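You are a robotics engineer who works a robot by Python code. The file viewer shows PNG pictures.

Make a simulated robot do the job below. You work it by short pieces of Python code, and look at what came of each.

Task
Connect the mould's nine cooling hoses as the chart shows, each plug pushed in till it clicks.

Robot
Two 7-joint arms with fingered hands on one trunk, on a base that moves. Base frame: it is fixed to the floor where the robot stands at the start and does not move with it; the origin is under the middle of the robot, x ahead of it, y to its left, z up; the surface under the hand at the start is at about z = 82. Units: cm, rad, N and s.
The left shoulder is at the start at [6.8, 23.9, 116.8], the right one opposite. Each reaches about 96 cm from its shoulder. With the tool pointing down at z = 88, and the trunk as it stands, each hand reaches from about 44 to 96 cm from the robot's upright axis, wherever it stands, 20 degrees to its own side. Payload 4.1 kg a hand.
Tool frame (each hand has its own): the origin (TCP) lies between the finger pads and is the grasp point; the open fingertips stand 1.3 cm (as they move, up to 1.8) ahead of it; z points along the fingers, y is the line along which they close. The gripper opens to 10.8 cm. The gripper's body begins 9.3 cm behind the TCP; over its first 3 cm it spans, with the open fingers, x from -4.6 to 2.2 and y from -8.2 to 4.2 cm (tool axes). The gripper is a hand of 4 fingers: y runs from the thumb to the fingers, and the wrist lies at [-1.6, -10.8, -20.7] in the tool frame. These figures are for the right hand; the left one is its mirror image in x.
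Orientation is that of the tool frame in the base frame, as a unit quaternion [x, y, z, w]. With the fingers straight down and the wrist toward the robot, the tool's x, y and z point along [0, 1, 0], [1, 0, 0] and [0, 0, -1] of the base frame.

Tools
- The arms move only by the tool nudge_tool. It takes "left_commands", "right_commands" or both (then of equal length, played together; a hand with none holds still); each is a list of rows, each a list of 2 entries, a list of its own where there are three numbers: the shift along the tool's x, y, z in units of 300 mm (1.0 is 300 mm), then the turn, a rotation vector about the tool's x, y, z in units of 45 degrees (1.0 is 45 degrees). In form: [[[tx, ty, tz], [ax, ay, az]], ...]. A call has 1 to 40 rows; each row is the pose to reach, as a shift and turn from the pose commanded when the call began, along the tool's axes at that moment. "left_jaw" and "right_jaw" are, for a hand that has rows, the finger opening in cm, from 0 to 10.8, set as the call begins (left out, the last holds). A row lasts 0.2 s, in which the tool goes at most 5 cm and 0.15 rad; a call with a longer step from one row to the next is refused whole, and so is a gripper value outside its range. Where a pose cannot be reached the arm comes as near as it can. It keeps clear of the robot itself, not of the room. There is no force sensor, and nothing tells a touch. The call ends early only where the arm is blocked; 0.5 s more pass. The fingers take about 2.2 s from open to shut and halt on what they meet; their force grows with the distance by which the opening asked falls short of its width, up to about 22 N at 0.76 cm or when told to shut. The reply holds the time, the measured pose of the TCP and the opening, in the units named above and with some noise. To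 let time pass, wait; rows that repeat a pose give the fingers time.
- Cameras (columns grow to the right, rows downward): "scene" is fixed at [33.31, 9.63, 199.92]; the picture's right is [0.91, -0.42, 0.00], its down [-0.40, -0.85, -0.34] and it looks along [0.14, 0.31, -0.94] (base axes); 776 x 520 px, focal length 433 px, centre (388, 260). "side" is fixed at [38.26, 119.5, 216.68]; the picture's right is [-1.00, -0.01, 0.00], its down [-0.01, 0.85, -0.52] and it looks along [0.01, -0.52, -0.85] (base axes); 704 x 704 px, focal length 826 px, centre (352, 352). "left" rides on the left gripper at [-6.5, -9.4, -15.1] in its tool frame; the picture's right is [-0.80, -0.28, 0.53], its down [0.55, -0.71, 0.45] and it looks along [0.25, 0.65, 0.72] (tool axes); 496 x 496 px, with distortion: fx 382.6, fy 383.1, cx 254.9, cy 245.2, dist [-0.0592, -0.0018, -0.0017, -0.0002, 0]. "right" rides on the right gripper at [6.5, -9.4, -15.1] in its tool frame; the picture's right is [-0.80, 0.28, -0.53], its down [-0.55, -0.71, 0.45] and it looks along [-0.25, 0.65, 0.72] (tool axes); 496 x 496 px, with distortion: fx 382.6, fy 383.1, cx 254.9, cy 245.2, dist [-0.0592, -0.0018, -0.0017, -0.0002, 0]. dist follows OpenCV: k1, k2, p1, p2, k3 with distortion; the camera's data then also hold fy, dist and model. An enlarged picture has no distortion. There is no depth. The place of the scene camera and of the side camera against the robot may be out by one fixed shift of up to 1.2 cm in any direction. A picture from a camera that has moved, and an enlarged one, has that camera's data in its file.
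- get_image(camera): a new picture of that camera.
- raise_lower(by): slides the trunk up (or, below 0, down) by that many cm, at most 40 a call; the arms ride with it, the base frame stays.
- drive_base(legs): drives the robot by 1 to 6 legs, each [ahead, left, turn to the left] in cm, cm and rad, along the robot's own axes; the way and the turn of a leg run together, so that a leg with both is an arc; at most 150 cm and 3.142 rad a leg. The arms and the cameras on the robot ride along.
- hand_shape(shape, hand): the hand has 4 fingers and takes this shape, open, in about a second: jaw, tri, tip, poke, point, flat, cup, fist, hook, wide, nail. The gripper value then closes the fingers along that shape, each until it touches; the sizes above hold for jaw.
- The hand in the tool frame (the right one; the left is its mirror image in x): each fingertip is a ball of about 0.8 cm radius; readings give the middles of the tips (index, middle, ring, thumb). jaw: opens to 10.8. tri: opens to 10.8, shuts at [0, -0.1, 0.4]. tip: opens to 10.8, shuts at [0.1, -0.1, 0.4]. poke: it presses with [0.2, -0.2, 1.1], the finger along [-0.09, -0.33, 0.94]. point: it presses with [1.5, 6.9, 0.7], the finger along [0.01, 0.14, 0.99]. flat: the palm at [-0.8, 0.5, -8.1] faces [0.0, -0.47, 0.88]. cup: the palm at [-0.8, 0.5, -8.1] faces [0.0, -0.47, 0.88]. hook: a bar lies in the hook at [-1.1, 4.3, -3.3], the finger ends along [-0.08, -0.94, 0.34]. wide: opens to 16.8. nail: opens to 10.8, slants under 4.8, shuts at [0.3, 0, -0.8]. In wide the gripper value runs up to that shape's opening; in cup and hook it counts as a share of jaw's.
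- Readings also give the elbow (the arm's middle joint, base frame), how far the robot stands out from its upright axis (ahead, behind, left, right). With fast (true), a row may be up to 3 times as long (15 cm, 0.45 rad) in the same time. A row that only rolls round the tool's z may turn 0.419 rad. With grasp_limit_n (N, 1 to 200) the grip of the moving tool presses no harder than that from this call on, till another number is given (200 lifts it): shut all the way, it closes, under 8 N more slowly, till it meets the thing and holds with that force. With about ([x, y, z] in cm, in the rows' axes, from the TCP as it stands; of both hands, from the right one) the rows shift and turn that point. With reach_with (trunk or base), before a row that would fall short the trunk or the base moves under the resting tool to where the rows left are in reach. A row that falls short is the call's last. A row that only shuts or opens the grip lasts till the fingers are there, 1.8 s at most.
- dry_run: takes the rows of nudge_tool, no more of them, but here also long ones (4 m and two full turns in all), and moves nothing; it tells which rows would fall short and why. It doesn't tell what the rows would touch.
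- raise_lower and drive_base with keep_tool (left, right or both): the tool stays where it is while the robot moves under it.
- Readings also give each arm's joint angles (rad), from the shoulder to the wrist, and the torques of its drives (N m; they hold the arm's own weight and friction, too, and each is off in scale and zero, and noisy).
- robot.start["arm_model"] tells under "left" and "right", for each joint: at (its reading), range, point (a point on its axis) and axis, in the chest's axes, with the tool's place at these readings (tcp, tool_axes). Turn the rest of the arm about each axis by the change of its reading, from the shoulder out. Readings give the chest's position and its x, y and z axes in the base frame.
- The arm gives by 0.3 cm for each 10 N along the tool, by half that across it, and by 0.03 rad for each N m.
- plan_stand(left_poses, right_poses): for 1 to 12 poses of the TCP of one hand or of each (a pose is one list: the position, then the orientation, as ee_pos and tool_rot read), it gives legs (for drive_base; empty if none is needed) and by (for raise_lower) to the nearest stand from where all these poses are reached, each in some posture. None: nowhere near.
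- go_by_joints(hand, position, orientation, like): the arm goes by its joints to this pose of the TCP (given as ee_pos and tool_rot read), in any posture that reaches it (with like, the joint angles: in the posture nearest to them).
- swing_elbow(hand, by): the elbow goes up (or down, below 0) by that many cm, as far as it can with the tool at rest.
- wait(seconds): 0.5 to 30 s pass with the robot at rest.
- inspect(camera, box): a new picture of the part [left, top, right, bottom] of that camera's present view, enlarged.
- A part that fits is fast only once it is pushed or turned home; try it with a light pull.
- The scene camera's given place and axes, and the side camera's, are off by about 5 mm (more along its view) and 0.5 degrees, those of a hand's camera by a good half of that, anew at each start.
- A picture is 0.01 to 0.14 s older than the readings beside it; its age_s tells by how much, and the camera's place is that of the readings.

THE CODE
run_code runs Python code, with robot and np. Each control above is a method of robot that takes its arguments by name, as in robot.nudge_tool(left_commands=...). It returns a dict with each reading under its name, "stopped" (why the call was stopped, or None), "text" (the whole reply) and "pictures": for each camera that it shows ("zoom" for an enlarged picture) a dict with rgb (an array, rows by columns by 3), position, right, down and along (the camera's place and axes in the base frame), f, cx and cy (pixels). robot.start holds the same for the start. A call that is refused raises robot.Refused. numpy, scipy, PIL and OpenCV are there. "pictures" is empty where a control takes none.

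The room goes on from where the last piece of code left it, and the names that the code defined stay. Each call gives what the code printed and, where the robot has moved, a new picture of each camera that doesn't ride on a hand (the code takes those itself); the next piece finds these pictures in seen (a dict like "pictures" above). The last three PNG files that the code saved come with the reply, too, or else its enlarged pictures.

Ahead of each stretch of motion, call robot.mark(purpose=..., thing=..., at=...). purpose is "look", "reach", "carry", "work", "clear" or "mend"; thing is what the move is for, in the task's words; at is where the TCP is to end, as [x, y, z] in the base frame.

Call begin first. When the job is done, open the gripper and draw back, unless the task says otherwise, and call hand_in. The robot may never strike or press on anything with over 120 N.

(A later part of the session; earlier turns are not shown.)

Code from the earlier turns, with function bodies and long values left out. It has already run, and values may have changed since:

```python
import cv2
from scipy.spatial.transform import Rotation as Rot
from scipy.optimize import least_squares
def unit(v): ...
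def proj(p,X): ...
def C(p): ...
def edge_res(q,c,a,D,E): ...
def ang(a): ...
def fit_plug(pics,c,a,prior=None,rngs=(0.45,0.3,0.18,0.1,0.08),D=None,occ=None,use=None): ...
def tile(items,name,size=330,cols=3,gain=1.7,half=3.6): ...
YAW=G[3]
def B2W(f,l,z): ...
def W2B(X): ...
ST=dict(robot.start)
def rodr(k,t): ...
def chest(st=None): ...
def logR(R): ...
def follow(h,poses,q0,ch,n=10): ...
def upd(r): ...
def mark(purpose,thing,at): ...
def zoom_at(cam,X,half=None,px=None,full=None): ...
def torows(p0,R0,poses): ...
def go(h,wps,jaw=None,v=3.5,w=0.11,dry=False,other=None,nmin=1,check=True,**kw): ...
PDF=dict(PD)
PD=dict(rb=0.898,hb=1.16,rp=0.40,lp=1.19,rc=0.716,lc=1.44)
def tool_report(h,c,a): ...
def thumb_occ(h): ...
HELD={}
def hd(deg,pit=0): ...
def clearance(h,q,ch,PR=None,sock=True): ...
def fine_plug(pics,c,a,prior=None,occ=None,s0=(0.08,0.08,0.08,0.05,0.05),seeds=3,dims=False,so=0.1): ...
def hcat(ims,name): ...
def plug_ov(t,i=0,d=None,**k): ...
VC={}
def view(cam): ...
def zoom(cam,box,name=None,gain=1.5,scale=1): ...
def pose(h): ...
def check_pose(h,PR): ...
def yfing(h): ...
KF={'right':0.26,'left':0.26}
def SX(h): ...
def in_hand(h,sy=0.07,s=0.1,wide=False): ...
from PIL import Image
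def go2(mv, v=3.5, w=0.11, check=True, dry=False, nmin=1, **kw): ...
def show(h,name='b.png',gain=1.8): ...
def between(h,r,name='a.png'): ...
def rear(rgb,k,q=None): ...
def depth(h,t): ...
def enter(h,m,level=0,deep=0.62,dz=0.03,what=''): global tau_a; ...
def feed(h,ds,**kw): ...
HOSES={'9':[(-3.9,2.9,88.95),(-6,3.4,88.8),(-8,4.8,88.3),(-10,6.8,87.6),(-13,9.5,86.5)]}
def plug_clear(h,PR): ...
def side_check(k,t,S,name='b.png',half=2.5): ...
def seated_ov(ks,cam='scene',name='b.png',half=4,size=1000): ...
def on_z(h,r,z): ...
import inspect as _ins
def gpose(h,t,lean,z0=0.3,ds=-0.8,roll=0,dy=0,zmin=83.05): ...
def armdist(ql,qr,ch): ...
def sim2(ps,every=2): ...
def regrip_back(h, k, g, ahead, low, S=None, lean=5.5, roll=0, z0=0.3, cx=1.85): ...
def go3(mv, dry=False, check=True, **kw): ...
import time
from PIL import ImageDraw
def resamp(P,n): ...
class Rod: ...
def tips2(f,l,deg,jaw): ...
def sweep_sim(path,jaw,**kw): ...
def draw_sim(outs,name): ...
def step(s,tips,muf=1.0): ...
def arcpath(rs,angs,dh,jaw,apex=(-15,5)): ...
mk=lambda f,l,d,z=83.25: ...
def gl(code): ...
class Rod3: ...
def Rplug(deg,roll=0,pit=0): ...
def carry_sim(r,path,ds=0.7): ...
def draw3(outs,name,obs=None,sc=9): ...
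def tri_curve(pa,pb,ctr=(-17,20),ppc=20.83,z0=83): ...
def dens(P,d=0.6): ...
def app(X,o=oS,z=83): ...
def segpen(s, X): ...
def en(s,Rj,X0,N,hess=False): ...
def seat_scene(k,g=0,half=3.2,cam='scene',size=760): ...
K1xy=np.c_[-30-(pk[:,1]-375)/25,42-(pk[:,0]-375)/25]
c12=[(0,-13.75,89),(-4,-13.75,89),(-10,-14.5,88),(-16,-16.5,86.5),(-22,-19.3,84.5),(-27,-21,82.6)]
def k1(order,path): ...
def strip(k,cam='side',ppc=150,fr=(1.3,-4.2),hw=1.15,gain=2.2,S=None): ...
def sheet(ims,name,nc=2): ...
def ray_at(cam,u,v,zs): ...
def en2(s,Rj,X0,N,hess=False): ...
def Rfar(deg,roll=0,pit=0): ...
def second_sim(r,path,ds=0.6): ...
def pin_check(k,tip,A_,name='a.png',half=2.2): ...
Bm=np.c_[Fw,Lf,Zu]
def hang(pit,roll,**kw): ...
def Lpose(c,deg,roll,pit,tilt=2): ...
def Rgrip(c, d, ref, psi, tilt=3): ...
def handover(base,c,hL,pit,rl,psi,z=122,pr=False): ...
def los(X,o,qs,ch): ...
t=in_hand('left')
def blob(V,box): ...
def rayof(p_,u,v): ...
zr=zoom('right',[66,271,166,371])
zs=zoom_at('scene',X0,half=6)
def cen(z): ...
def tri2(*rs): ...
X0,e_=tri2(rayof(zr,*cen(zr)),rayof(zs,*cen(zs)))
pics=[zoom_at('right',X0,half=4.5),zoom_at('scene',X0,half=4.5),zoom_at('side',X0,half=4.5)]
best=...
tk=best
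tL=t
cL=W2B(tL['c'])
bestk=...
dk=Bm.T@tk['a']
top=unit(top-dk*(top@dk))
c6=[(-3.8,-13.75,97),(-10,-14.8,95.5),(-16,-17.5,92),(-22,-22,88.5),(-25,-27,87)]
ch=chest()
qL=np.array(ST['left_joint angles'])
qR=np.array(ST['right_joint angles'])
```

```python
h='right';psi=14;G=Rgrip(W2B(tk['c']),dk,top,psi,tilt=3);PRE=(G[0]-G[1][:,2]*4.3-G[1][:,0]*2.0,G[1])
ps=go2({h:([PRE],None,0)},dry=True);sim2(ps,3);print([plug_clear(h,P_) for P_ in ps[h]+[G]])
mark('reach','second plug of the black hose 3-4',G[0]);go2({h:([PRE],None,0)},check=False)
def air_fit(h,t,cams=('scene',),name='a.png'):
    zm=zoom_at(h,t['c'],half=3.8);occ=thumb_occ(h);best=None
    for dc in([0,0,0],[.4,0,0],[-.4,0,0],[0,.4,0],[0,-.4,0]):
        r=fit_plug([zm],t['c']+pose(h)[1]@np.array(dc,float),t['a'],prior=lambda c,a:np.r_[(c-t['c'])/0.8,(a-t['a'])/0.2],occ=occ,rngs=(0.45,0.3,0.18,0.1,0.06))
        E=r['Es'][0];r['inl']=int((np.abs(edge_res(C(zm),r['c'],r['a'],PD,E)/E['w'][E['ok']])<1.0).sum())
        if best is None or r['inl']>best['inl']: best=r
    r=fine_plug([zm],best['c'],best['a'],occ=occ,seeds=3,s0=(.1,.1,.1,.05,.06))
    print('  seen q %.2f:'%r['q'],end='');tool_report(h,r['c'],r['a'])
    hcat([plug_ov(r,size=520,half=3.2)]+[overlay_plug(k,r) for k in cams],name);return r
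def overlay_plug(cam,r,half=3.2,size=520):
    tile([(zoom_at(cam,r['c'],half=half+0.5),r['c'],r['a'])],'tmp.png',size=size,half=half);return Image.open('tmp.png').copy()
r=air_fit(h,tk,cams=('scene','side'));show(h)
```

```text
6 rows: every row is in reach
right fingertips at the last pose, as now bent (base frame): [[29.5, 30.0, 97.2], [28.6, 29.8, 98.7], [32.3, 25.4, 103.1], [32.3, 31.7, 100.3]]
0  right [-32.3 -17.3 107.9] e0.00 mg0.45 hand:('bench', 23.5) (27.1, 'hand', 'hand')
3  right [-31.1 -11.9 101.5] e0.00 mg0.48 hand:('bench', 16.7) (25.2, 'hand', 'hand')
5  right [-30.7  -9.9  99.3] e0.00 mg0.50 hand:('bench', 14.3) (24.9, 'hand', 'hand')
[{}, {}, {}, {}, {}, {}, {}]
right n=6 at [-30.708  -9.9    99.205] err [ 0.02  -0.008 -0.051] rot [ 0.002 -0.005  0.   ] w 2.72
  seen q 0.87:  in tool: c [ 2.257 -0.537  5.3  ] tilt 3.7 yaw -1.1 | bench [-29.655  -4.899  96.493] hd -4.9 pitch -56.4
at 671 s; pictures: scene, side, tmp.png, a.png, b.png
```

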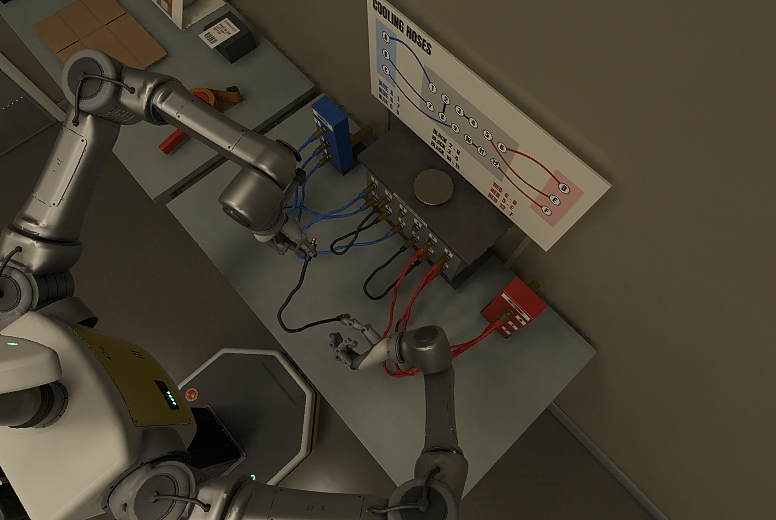

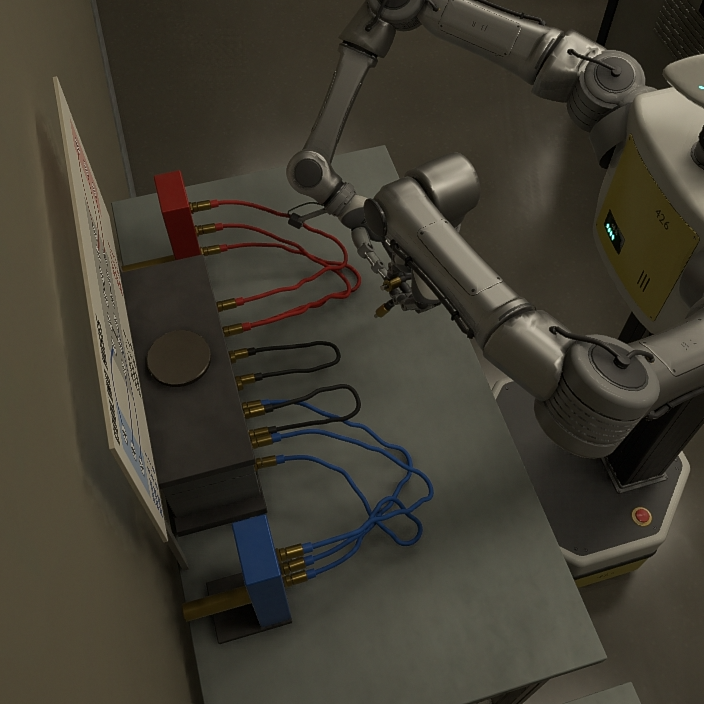

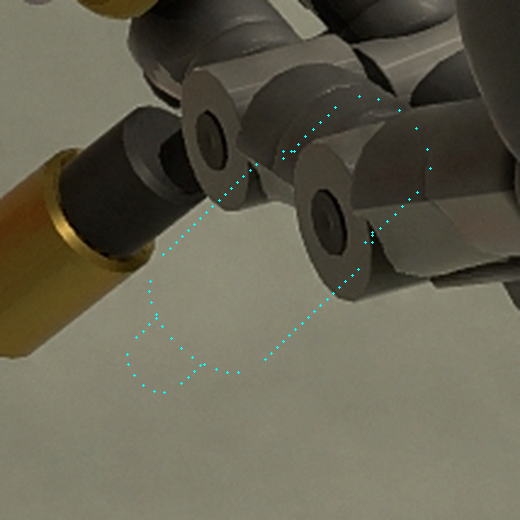

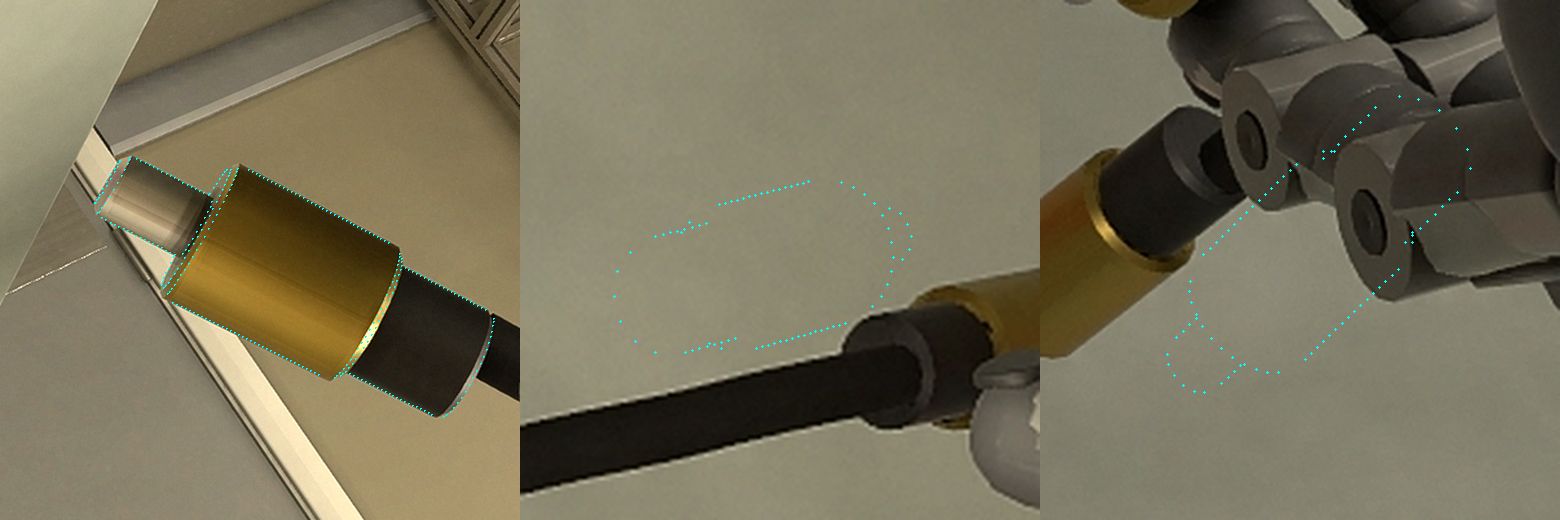

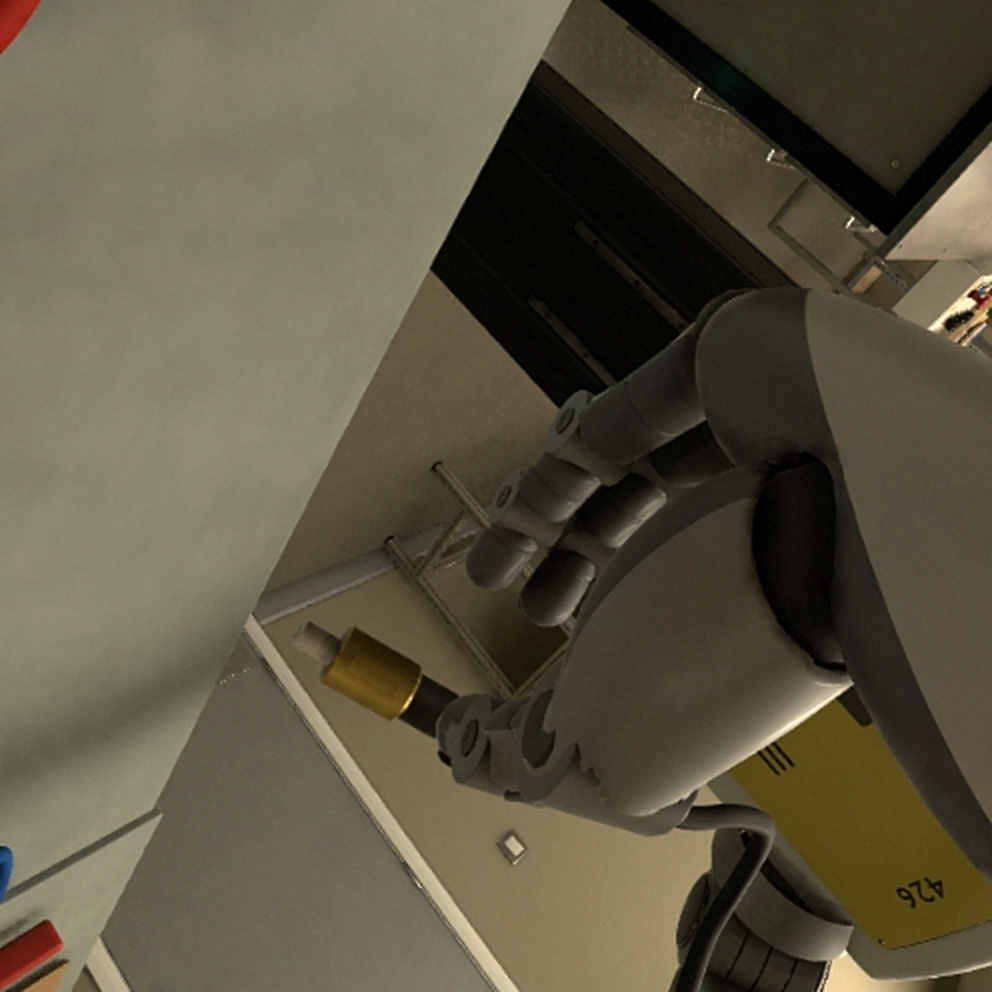

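```python
def blob2(V):
    a=V['rgb'][240:440,40:290].astype(float);mk_=(a[...,0]>2.6*a[...,2])&(a[...,1]>1.8*a[...,2])&(a[...,0]>25);n_,lab,st,cs=cv2.connectedComponentsWithStats(mk_.astype(np.uint8))
    j=1+st[1:,4].argmax();return (cs[j]+[40,240]).round(1),int(st[j,4])
def watch(sec,n=14):
    r_=upd(robot.wait(seconds=sec));print('t',ST['time_s']);out=[]
    for i in range(n):
        r_=robot.get_image(camera='right');out.append(r_)
    for r_ in out: print(r_['text'][:50].replace('\n',' '),blob2(r_['pictures']['right']))
    return out
o_w=watch(6)
```

```text
t 677.6
taken (array([111.7, 279.6]), 1605)
taken (array([111.1, 279.7]), 1572)
taken (array([112.1, 279.7]), 1613)
taken (array([111.1, 279.8]), 1571)
taken (array([111.4, 279.7]), 1590)
taken (array([111.7, 279.7]), 1606)
taken (array([111.1, 279.7]), 1576)
taken (array([110.9, 279.8]), 1562)
taken (array([111. , 279.7]), 1571)
taken (array([111.1, 279.7]), 1577)
taken (array([110.8, 279.7]), 1553)
taken (array([111.2, 279.7]), 1575)
taken (array([110.8, 279.8]), 1551)
taken (array([111.4, 279.6]), 1594)
at 678 s; pictures: scene, side
```

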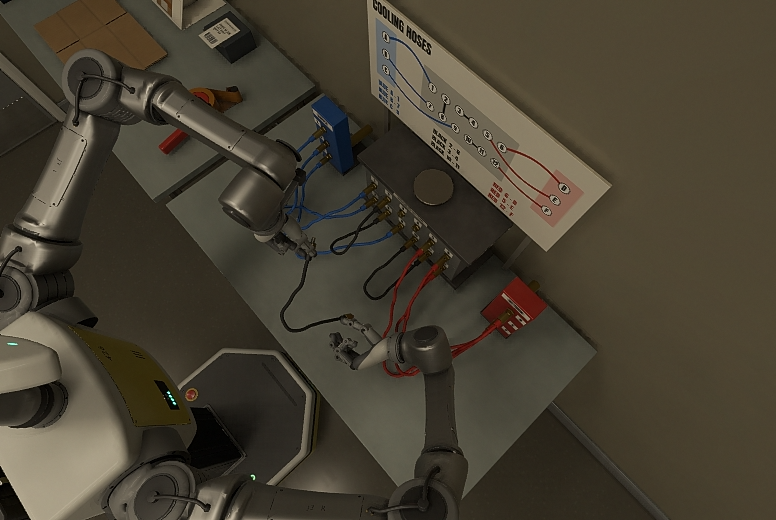

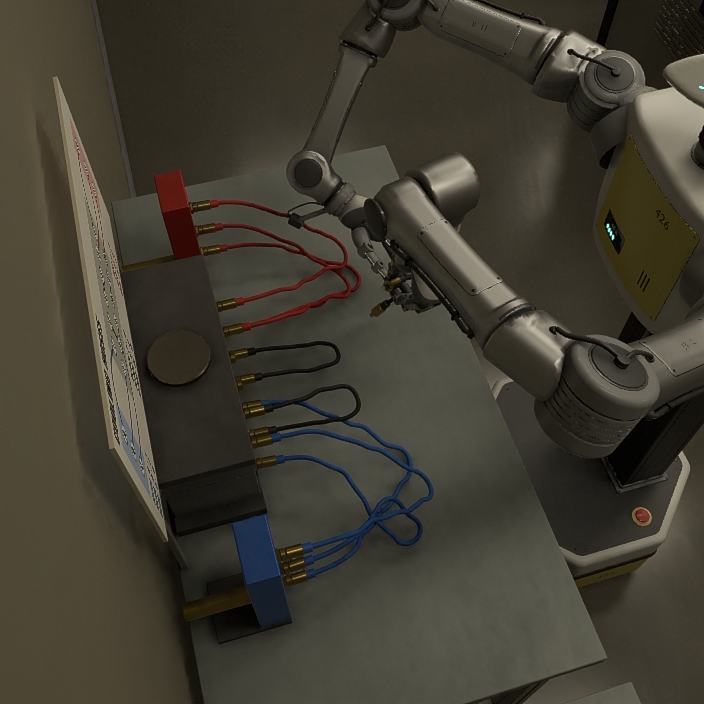

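```python
for s_ in(0.5,0.5,0.5,0.7):
    upd(robot.wait(seconds=s_));r_=robot.get_image(camera='right');print(ST['time_s'],r_['pictures']['right'].get('age_s'),blob2(r_['pictures']['right']))
show('right')
```

```text
678.1 0.12 (array([111.8, 279.6]), 1607)
678.6 0.13 (array([110.7, 279.6]), 1562)
679.1 0.14 (array([111.4, 279. ]), 1613)
680.1 0.139 (array([111. , 278.8]), 1571)
at 680 s; pictures: scene, side, b.png
```

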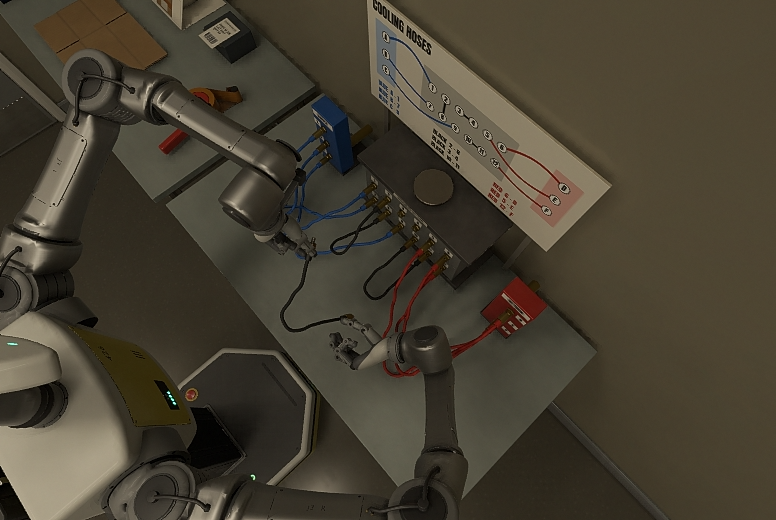

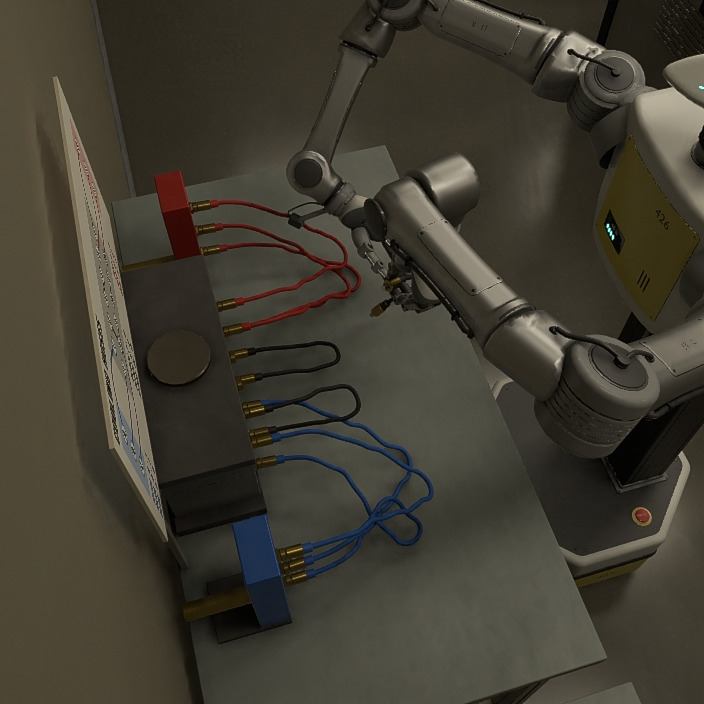

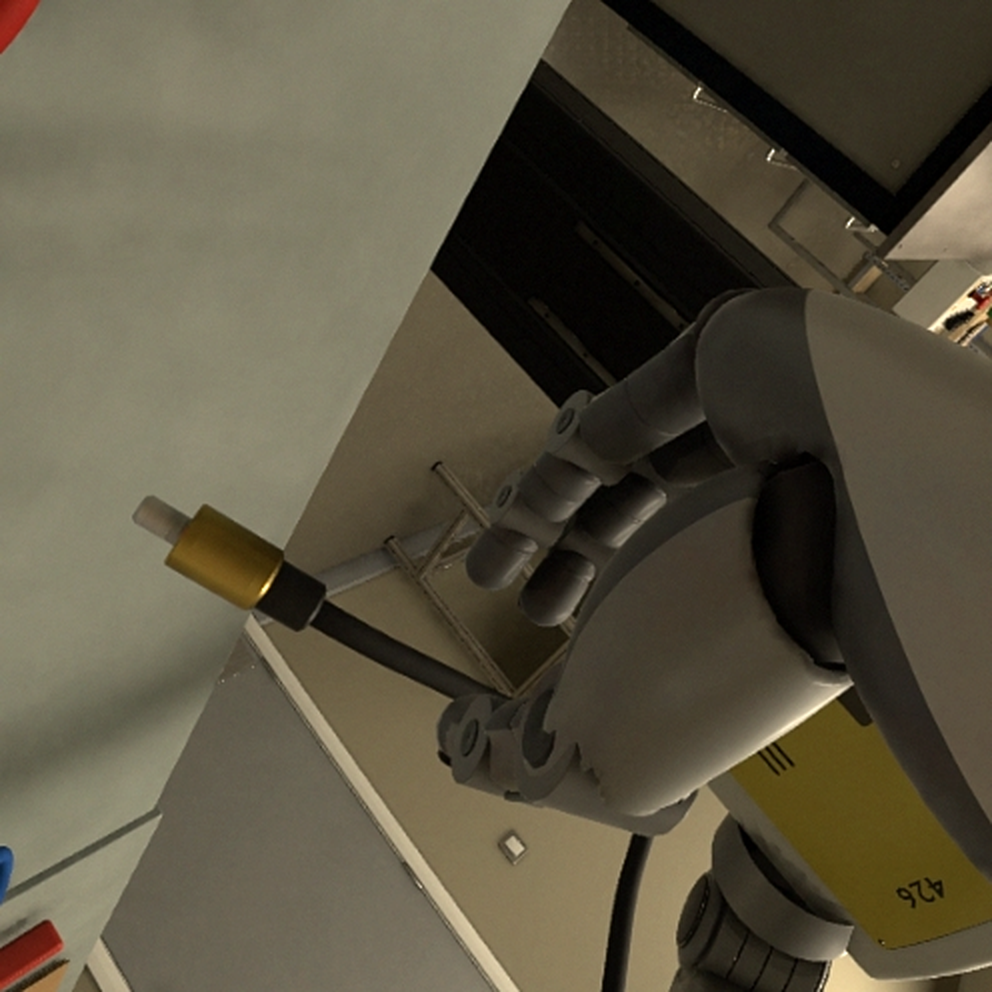

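```python
tL=in_hand('left');depth('left',tL);hcat([tL['ov']],'c.png')
zr=zoom('right',[61,229,161,329]);o_,d_=rayof(zr,*cen(zr));zs=zoom_at('side',B2W(-26.5,-7,94),half=4);X0,e_=tri2((o_,d_),rayof(zs,*cen(zs)));print(W2B(X0),e_)
r=air_fit('right',dict(c=X0,a=hd(-10,-50)),cams=('scene','side'))
```

```text
t 680.1 held q 0.82 K 0.00 w 1.26  in tool: c [-0.828 -0.195  0.057] tilt -26.0 yaw -3.0 | bench [-24.916   3.152 116.432] hd 29.0 pitch 25.3
  tips below the axis [ 0.325 -0.646 -0.235] [[-0.81, 1.33, 0.39], [1.02, 1.12, 0.31], [-0.03, -1.37, 0.21]]
[-27.002  -7.749  93.26 ] [0.24, 0.24]
  seen q 0.88:  in tool: c [ 6.564 -0.191  3.129] tilt -3.2 yaw -1.9 | bench [-27.352  -7.585  93.198] hd -15.6 pitch -53.2
at 680 s; pictures: c.png, tmp.png, a.png
```

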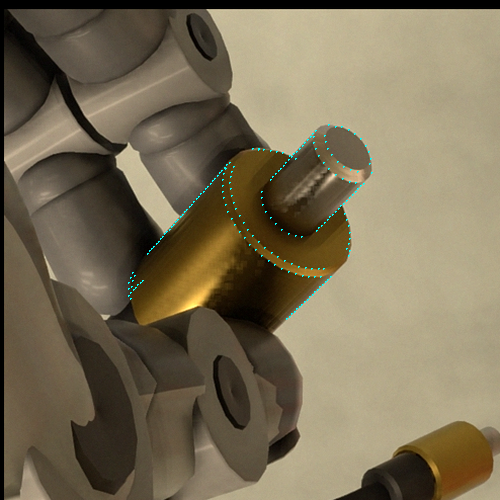

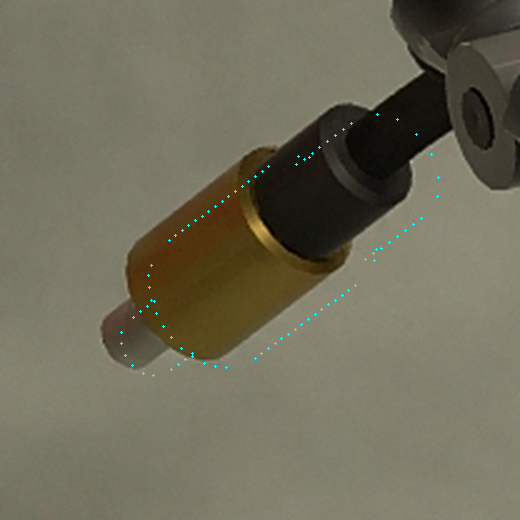

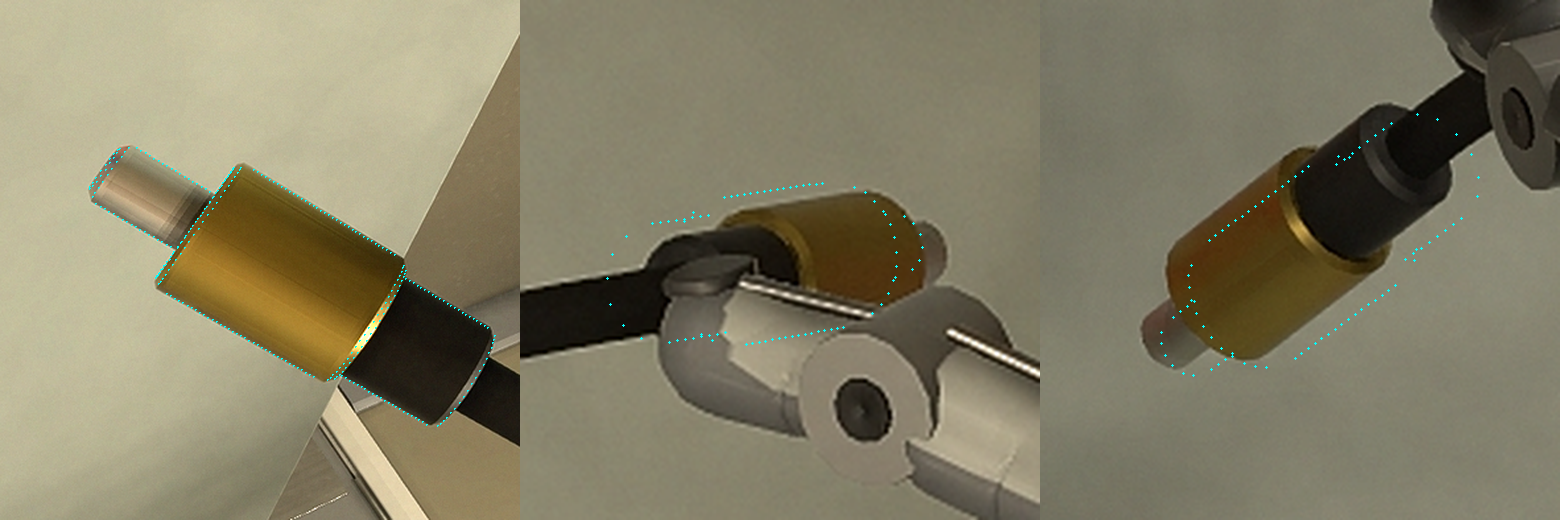

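```python
h='right';p,R=pose(h);dk=Bm.T@r['a'];top=unit(top-dk*(top@dk))
G=Rgrip(W2B(r['c']),dk,top,12,tilt=4.5);print(np.degrees(logR(G[1]@R.T)),(G[0]-p)@R,plug_clear(h,G),W2B(G[0]+G[1]@[6.5,-9.4,-15.1]));check_pose(h,G)
mark('reach','second plug of the black hose 3-4',G[0])
go(h,[(G[0]-G[1][:,2]*1.9-G[1][:,0]*1.2,G[1]),G],v=2.5,check=False)
f1=between(h,r);print(f1['H']);show(h)
```

```text
[-5.993 -5.21  -2.02 ] [ 5.815 -0.025  2.924] {} [-15.452 -21.112  98.814]
  pose check: err 0.000 margin 0.49 wrist:plate 15.7 fore:sD 15.9 elbow:return 28.2 j7:bench 16.9 cam:plate 14.0 hand:bench 9.2
right n=5 at [-28.021  -7.864  93.649] err [-0.147 -0.13  -0.129] rot [-0.004  0.008  0.   ] w 2.72
  free q 0.43 w 2.72  in tool: c [ 0.683 -0.242 -0.008] tilt 12.7 yaw 7.7 | bench [-27.429  -7.973  93.246] hd -7.8 pitch -64.1
  axis at the thumb (y,z) [-0.337 -0.161] s -0.71 tips below the axis (index, middle, thumb) [0.495 0.761 0.587] tips y [ 2.2  2.2 -2.2]
(array([ 0.683, -0.242, -0.008]), array([0.967, 0.135, 0.217]))
at 683 s; pictures: scene, side, a.png, b.png
```

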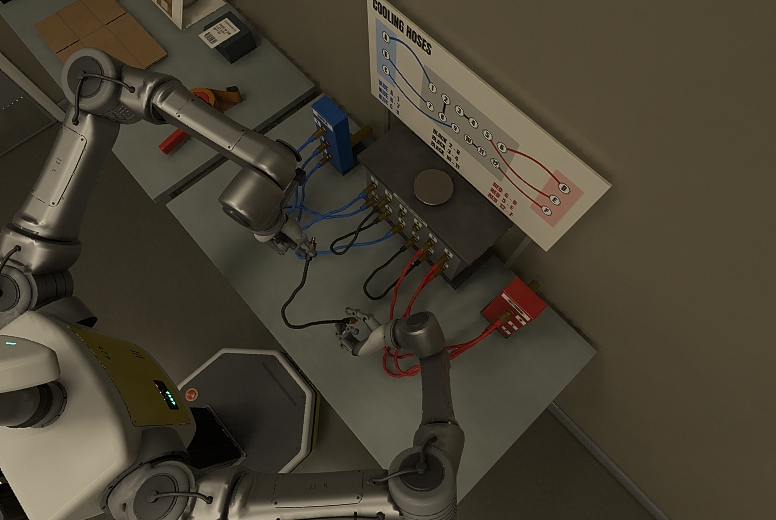

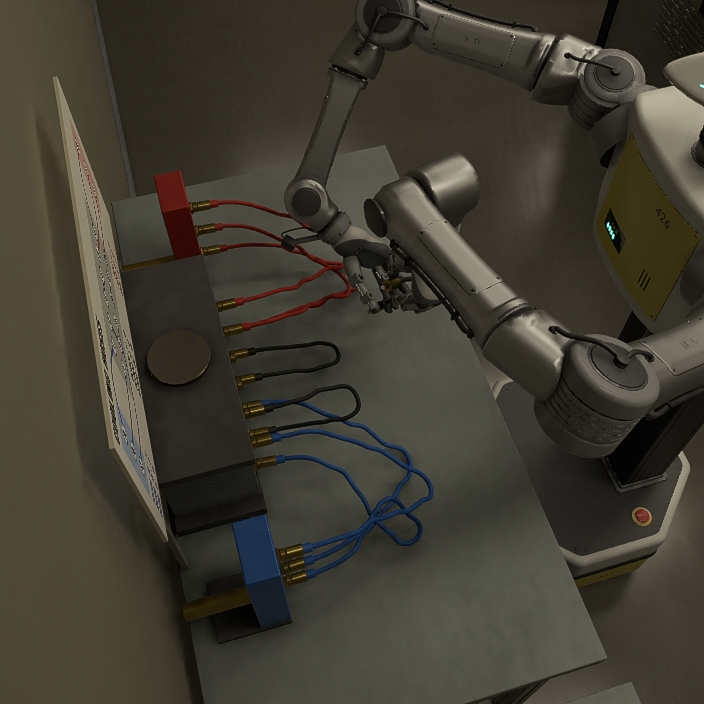

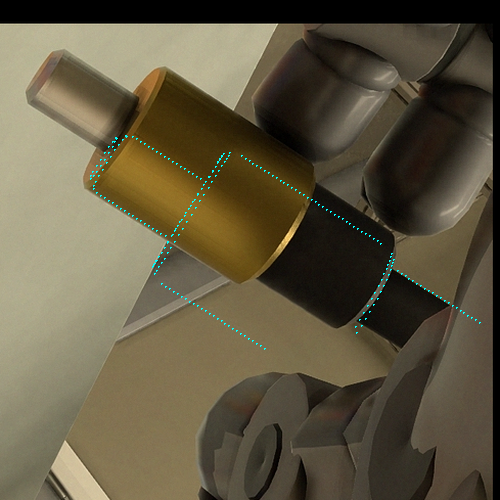

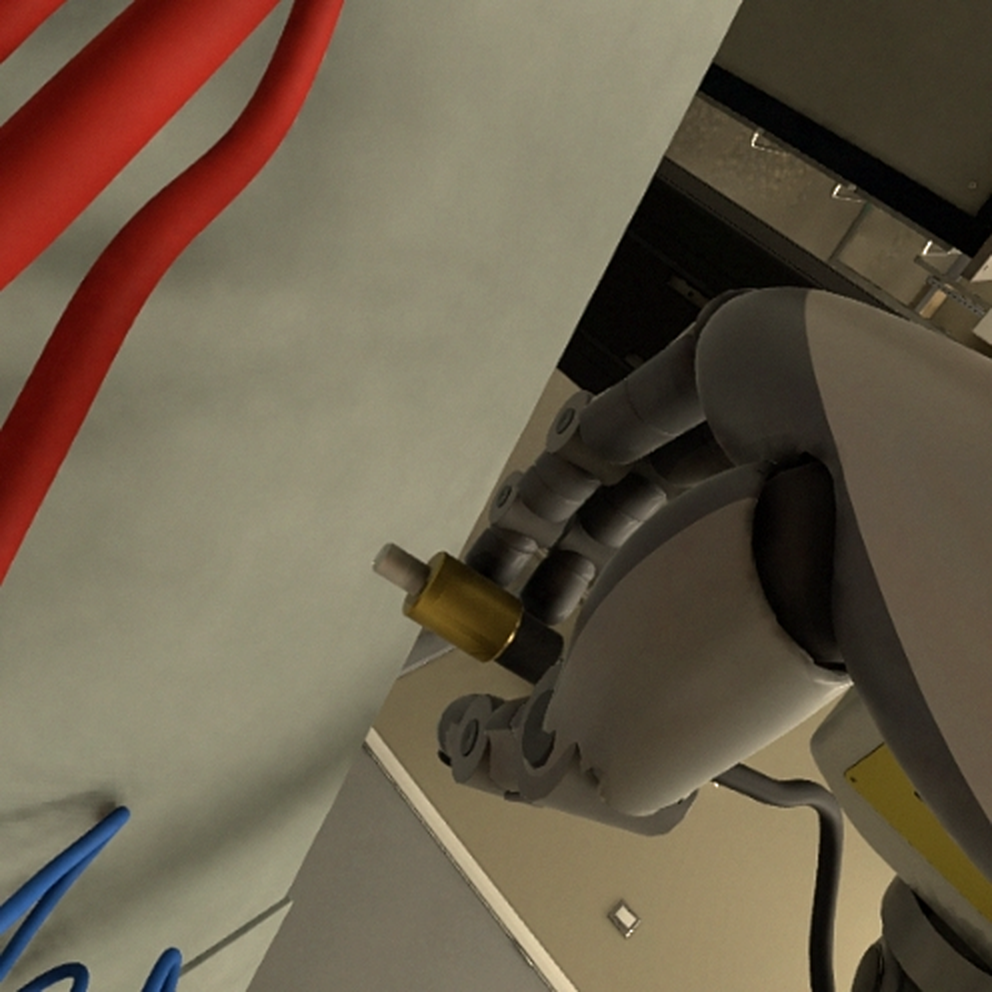

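```python
p,R=pose(h)
r=air_fit('right',dict(c=p+R@np.array([1.9,-0.1,-0.4]),a=R@unit(np.array([1,0,0.03]))),cams=())
tL=in_hand('left',s=0.2,wide=True);depth('left',tL);hcat([tL['ov']],'c.png')
```

```text
seen q 0.87:  in tool: c [1.677 0.67  0.161] tilt -0.6 yaw 0.9 | bench [-27.609  -8.279  91.933] hd -24.0 pitch -51.8
  t 681.6 held q 0.84 K 0.02 w 1.20  in tool: c [-0.893 -0.238  0.053] tilt -29.4 yaw -5.7 | bench [-24.852   3.158 116.466] hd 29.3 pitch 29.6
  tips below the axis [ 0.29  -0.697 -0.329] [[-0.81, 1.33, 0.39], [0.8, 1.1, 0.31], [-0.03, -1.37, 0.21]]
at 684 s; pictures: a.png, c.png
```

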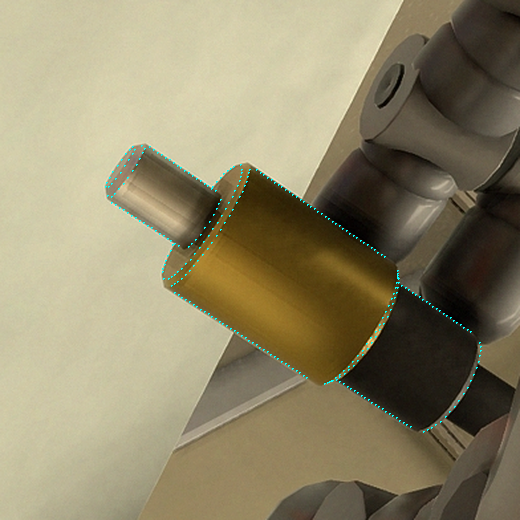

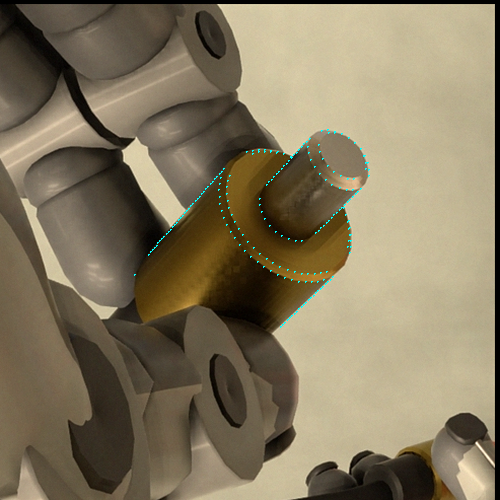

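```python
time.sleep(2.5);r=air_fit('right',r,cams=())
p,R=pose(h);ct,at=(r['c']-p)@R,r['a']@R;print(ct,at)
assert r['q']>0.7 and abs(ct[2])<1.0 and 0.5<ct[0]<3.0
Q=rodr(np.array([0,1.,0]),np.radians(3.5)-np.arctan2(at[2],at[0]));R1=R@Q;want=np.array([0.62,-0.05,0.3]);p1=r['c']-R1@want
print('new tilt',np.degrees(np.arcsin((r['a']@R1)[2])),(p1-p)@R)
mid=(p+(p1-p)*0.5+R[:,1]*0.2,R@rodr(np.array([0,1.,0]),0.5*(np.radians(3.5)-np.arctan2(at[2],at[0]))))
upd(robot.nudge_tool(right_commands=torows(p,R,[mid,(p1,R1)])))
upd(robot.nudge_tool(right_commands=[[[0,0,0],[0,0,0]]]*3,right_jaw=0,grasp_limit_n=200));print(ST['right_fingertips'],ST['right_gripper_width'])
y0,x0=yfing(h);HELD[h]=(np.array([0.7,y0+KF[h],0.3]),r['a']@R1)
tR=in_hand(h,s=0.2,wide=True);depth(h,tR);tL=in_hand('left',s=0.15);depth('left',tL);hcat([tR['ov'],tL['ov']],'a.png')
```

```text
seen q 0.86:  in tool: c [1.679 0.67  0.157] tilt -0.6 yaw 1.0 | bench [-27.607  -8.283  91.933] hd -24.1 pitch -51.9
[1.679 0.67  0.157] [ 1.     0.018 -0.011]
new tilt 3.4994240138702972 [ 1.039  0.72  -0.098]
[[0.86, 1.06, 0.39], [-0.85, 0.89, 0.42], [-2.76, -0.83, -6.44], [-0.04, -1.76, 0.26]] 1.02
  t 686.0 held q 0.83 K 0.25 w 1.02  in tool: c [ 0.688 -0.208  0.156] tilt 4.4 yaw 0.2 | bench [-27.341  -8.251  92.031] hd -21.9 pitch -51.3
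  tips below the axis [0.221 0.382 0.16 ] [[0.86, 1.06, 0.39], [-0.85, 0.89, 0.42], [-0.04, -1.76, 0.26]]
  t 686.0 held q 0.83 K 0.03 w 1.16  in tool: c [-0.891 -0.236  0.062] tilt -29.5 yaw -5.6 | bench [-24.854   3.174 116.467] hd 29.5 pitch 29.6
  tips below the axis [ 0.362 -0.71  -0.34 ] [[-0.97, 1.26, 0.38], [0.8, 1.1, 0.31], [-0.03, -1.37, 0.21]]
at 686 s; pictures: scene, side, a.png
```

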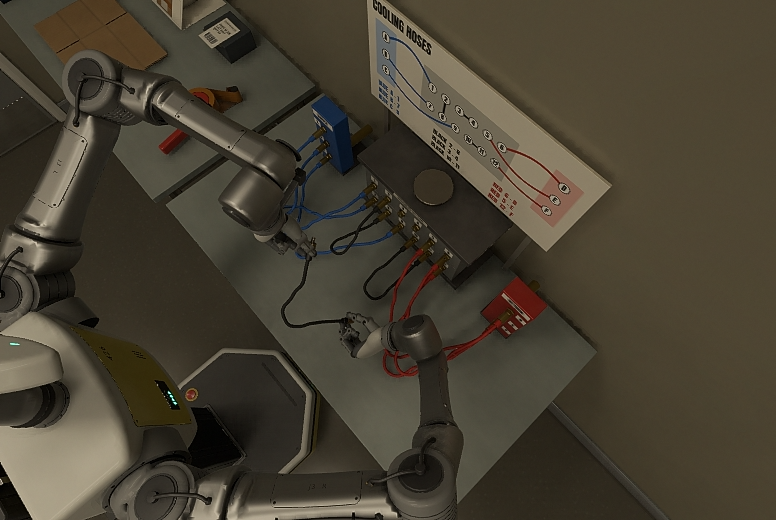

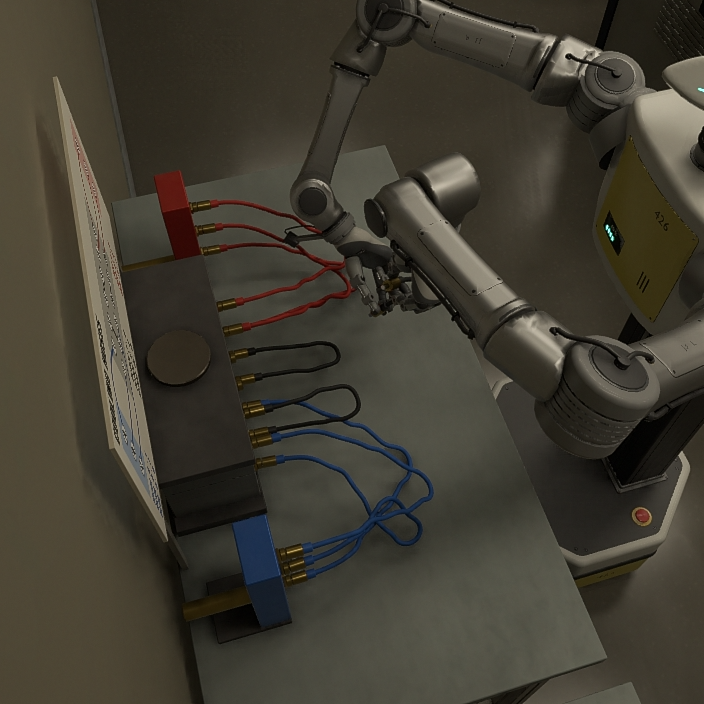

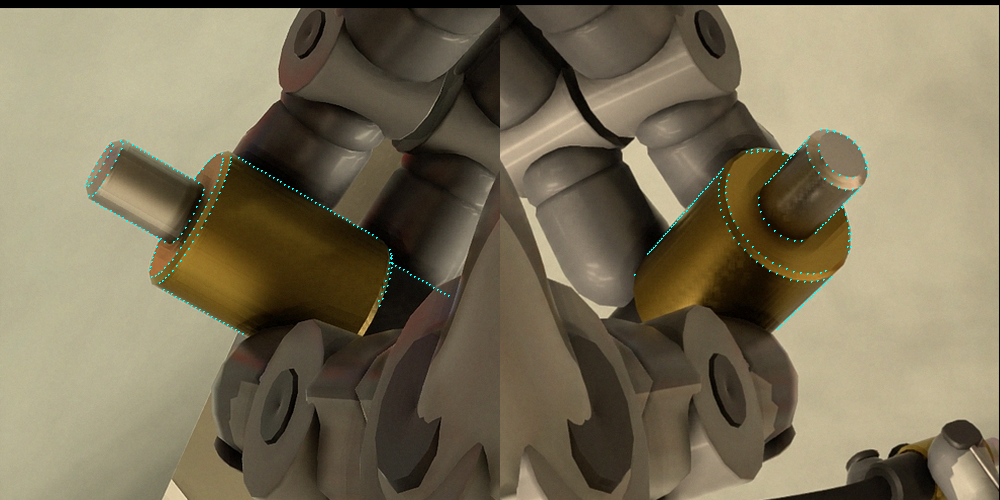

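```python
def plugframe(h,t,psi=0):
    # bench frame of a held plug: x along the pin, z its own top
    p,R=pose(h);a=t['a'];up=-R[:,2];up=unit(up-a*(up@a));up=rodr(a,np.radians(-psi))@up;return W2B(t['c']),Bm.T@np.c_[a,np.cross(up,a),up]
flip=np.diag([-1.,-1,1])
def mkrod(EI,mp,ks):
    r3=Rod3(K1xy,EI=EI,mp=mp,mu=0.85,n=18);rv=r3.Q.as_rotvec();w=np.exp(-0.5*((np.arange(len(rv))-np.abs(np.convolve(rv[:,2],np.ones(3),'same')).argmax())/3.0)**2);rv[:,2]+=np.sign(rv[:,2].sum())*np.radians(ks)*w/w.sum();r3.Q=r3.Rj=Rot.from_rotvec(rv);r3.N*=0;return r3
def place_root(r3,c,F,n=6):
    R0=r3.R.copy();R1=F@flip;rv=Rot.from_matrix(R1@R0.T).as_rotvec();r3.p=c+[0,0,0];r3.X=r3.fk(r3.Rj)[0]
    for i in range(1,n+3): R_=Rot.from_rotvec(rv*min(1,i/n)).as_matrix()@R0;r3.step(c-R_[:,0]*1.9,R_)
cL,FL=plugframe('left',tL);obs_c=np.array([-27.4,-8.3,91.95]);obs_a=Bm.T@hd(-24,-51.8)
def resid(x):
    r3=mkrod(x[0]*1000,x[1],x[2]);place_root(r3,cL+[0,0,30],FL);X,Rs=r3.fk(r3.Rj);return np.r_[X[-1]-Rs[-1][:,0]*1.2-[0,0,30]-obs_c,(Rs[-1][:,0]-obs_a)*8,(x[0]-9)/3,(x[1]-30)/12]
s_=least_squares(resid,[8,35,15],diff_step=0.03,x_scale=[2,10,10],max_nfev=15);print(s_.x,s_.fun.round(2));KX=s_.x
rK=mkrod(KX[0]*1000,KX[1],KX[2]);place_root(rK,cL,FL);X,Rs=rK.fk(rK.Rj);cR,FR=plugframe('right',tR);print('twist of the right grip',np.degrees(Rot.from_matrix(Rs[-1].T@FR).as_rotvec()).round(0))
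z=zoom_at('scene',B2W(-32,-3,104),half=16);q=C(z);im=Image.fromarray(np.clip(z['rgb']*2,0,255).astype(np.uint8));d=ImageDraw.Draw(im)
for x in X: u,v=proj(q,B2W(*x));d.ellipse([u-2,v-2,u+2,v+2],fill='red')
im.save('a.png')
```

```text
[ 6.899 37.99   8.04 ] [ 0.61  0.16  0.1  -0.55 -0.85 -0.04 -0.7   0.67]
twist of the right grip [3. 6. 6.]
at 686 s; pictures: a.png
```

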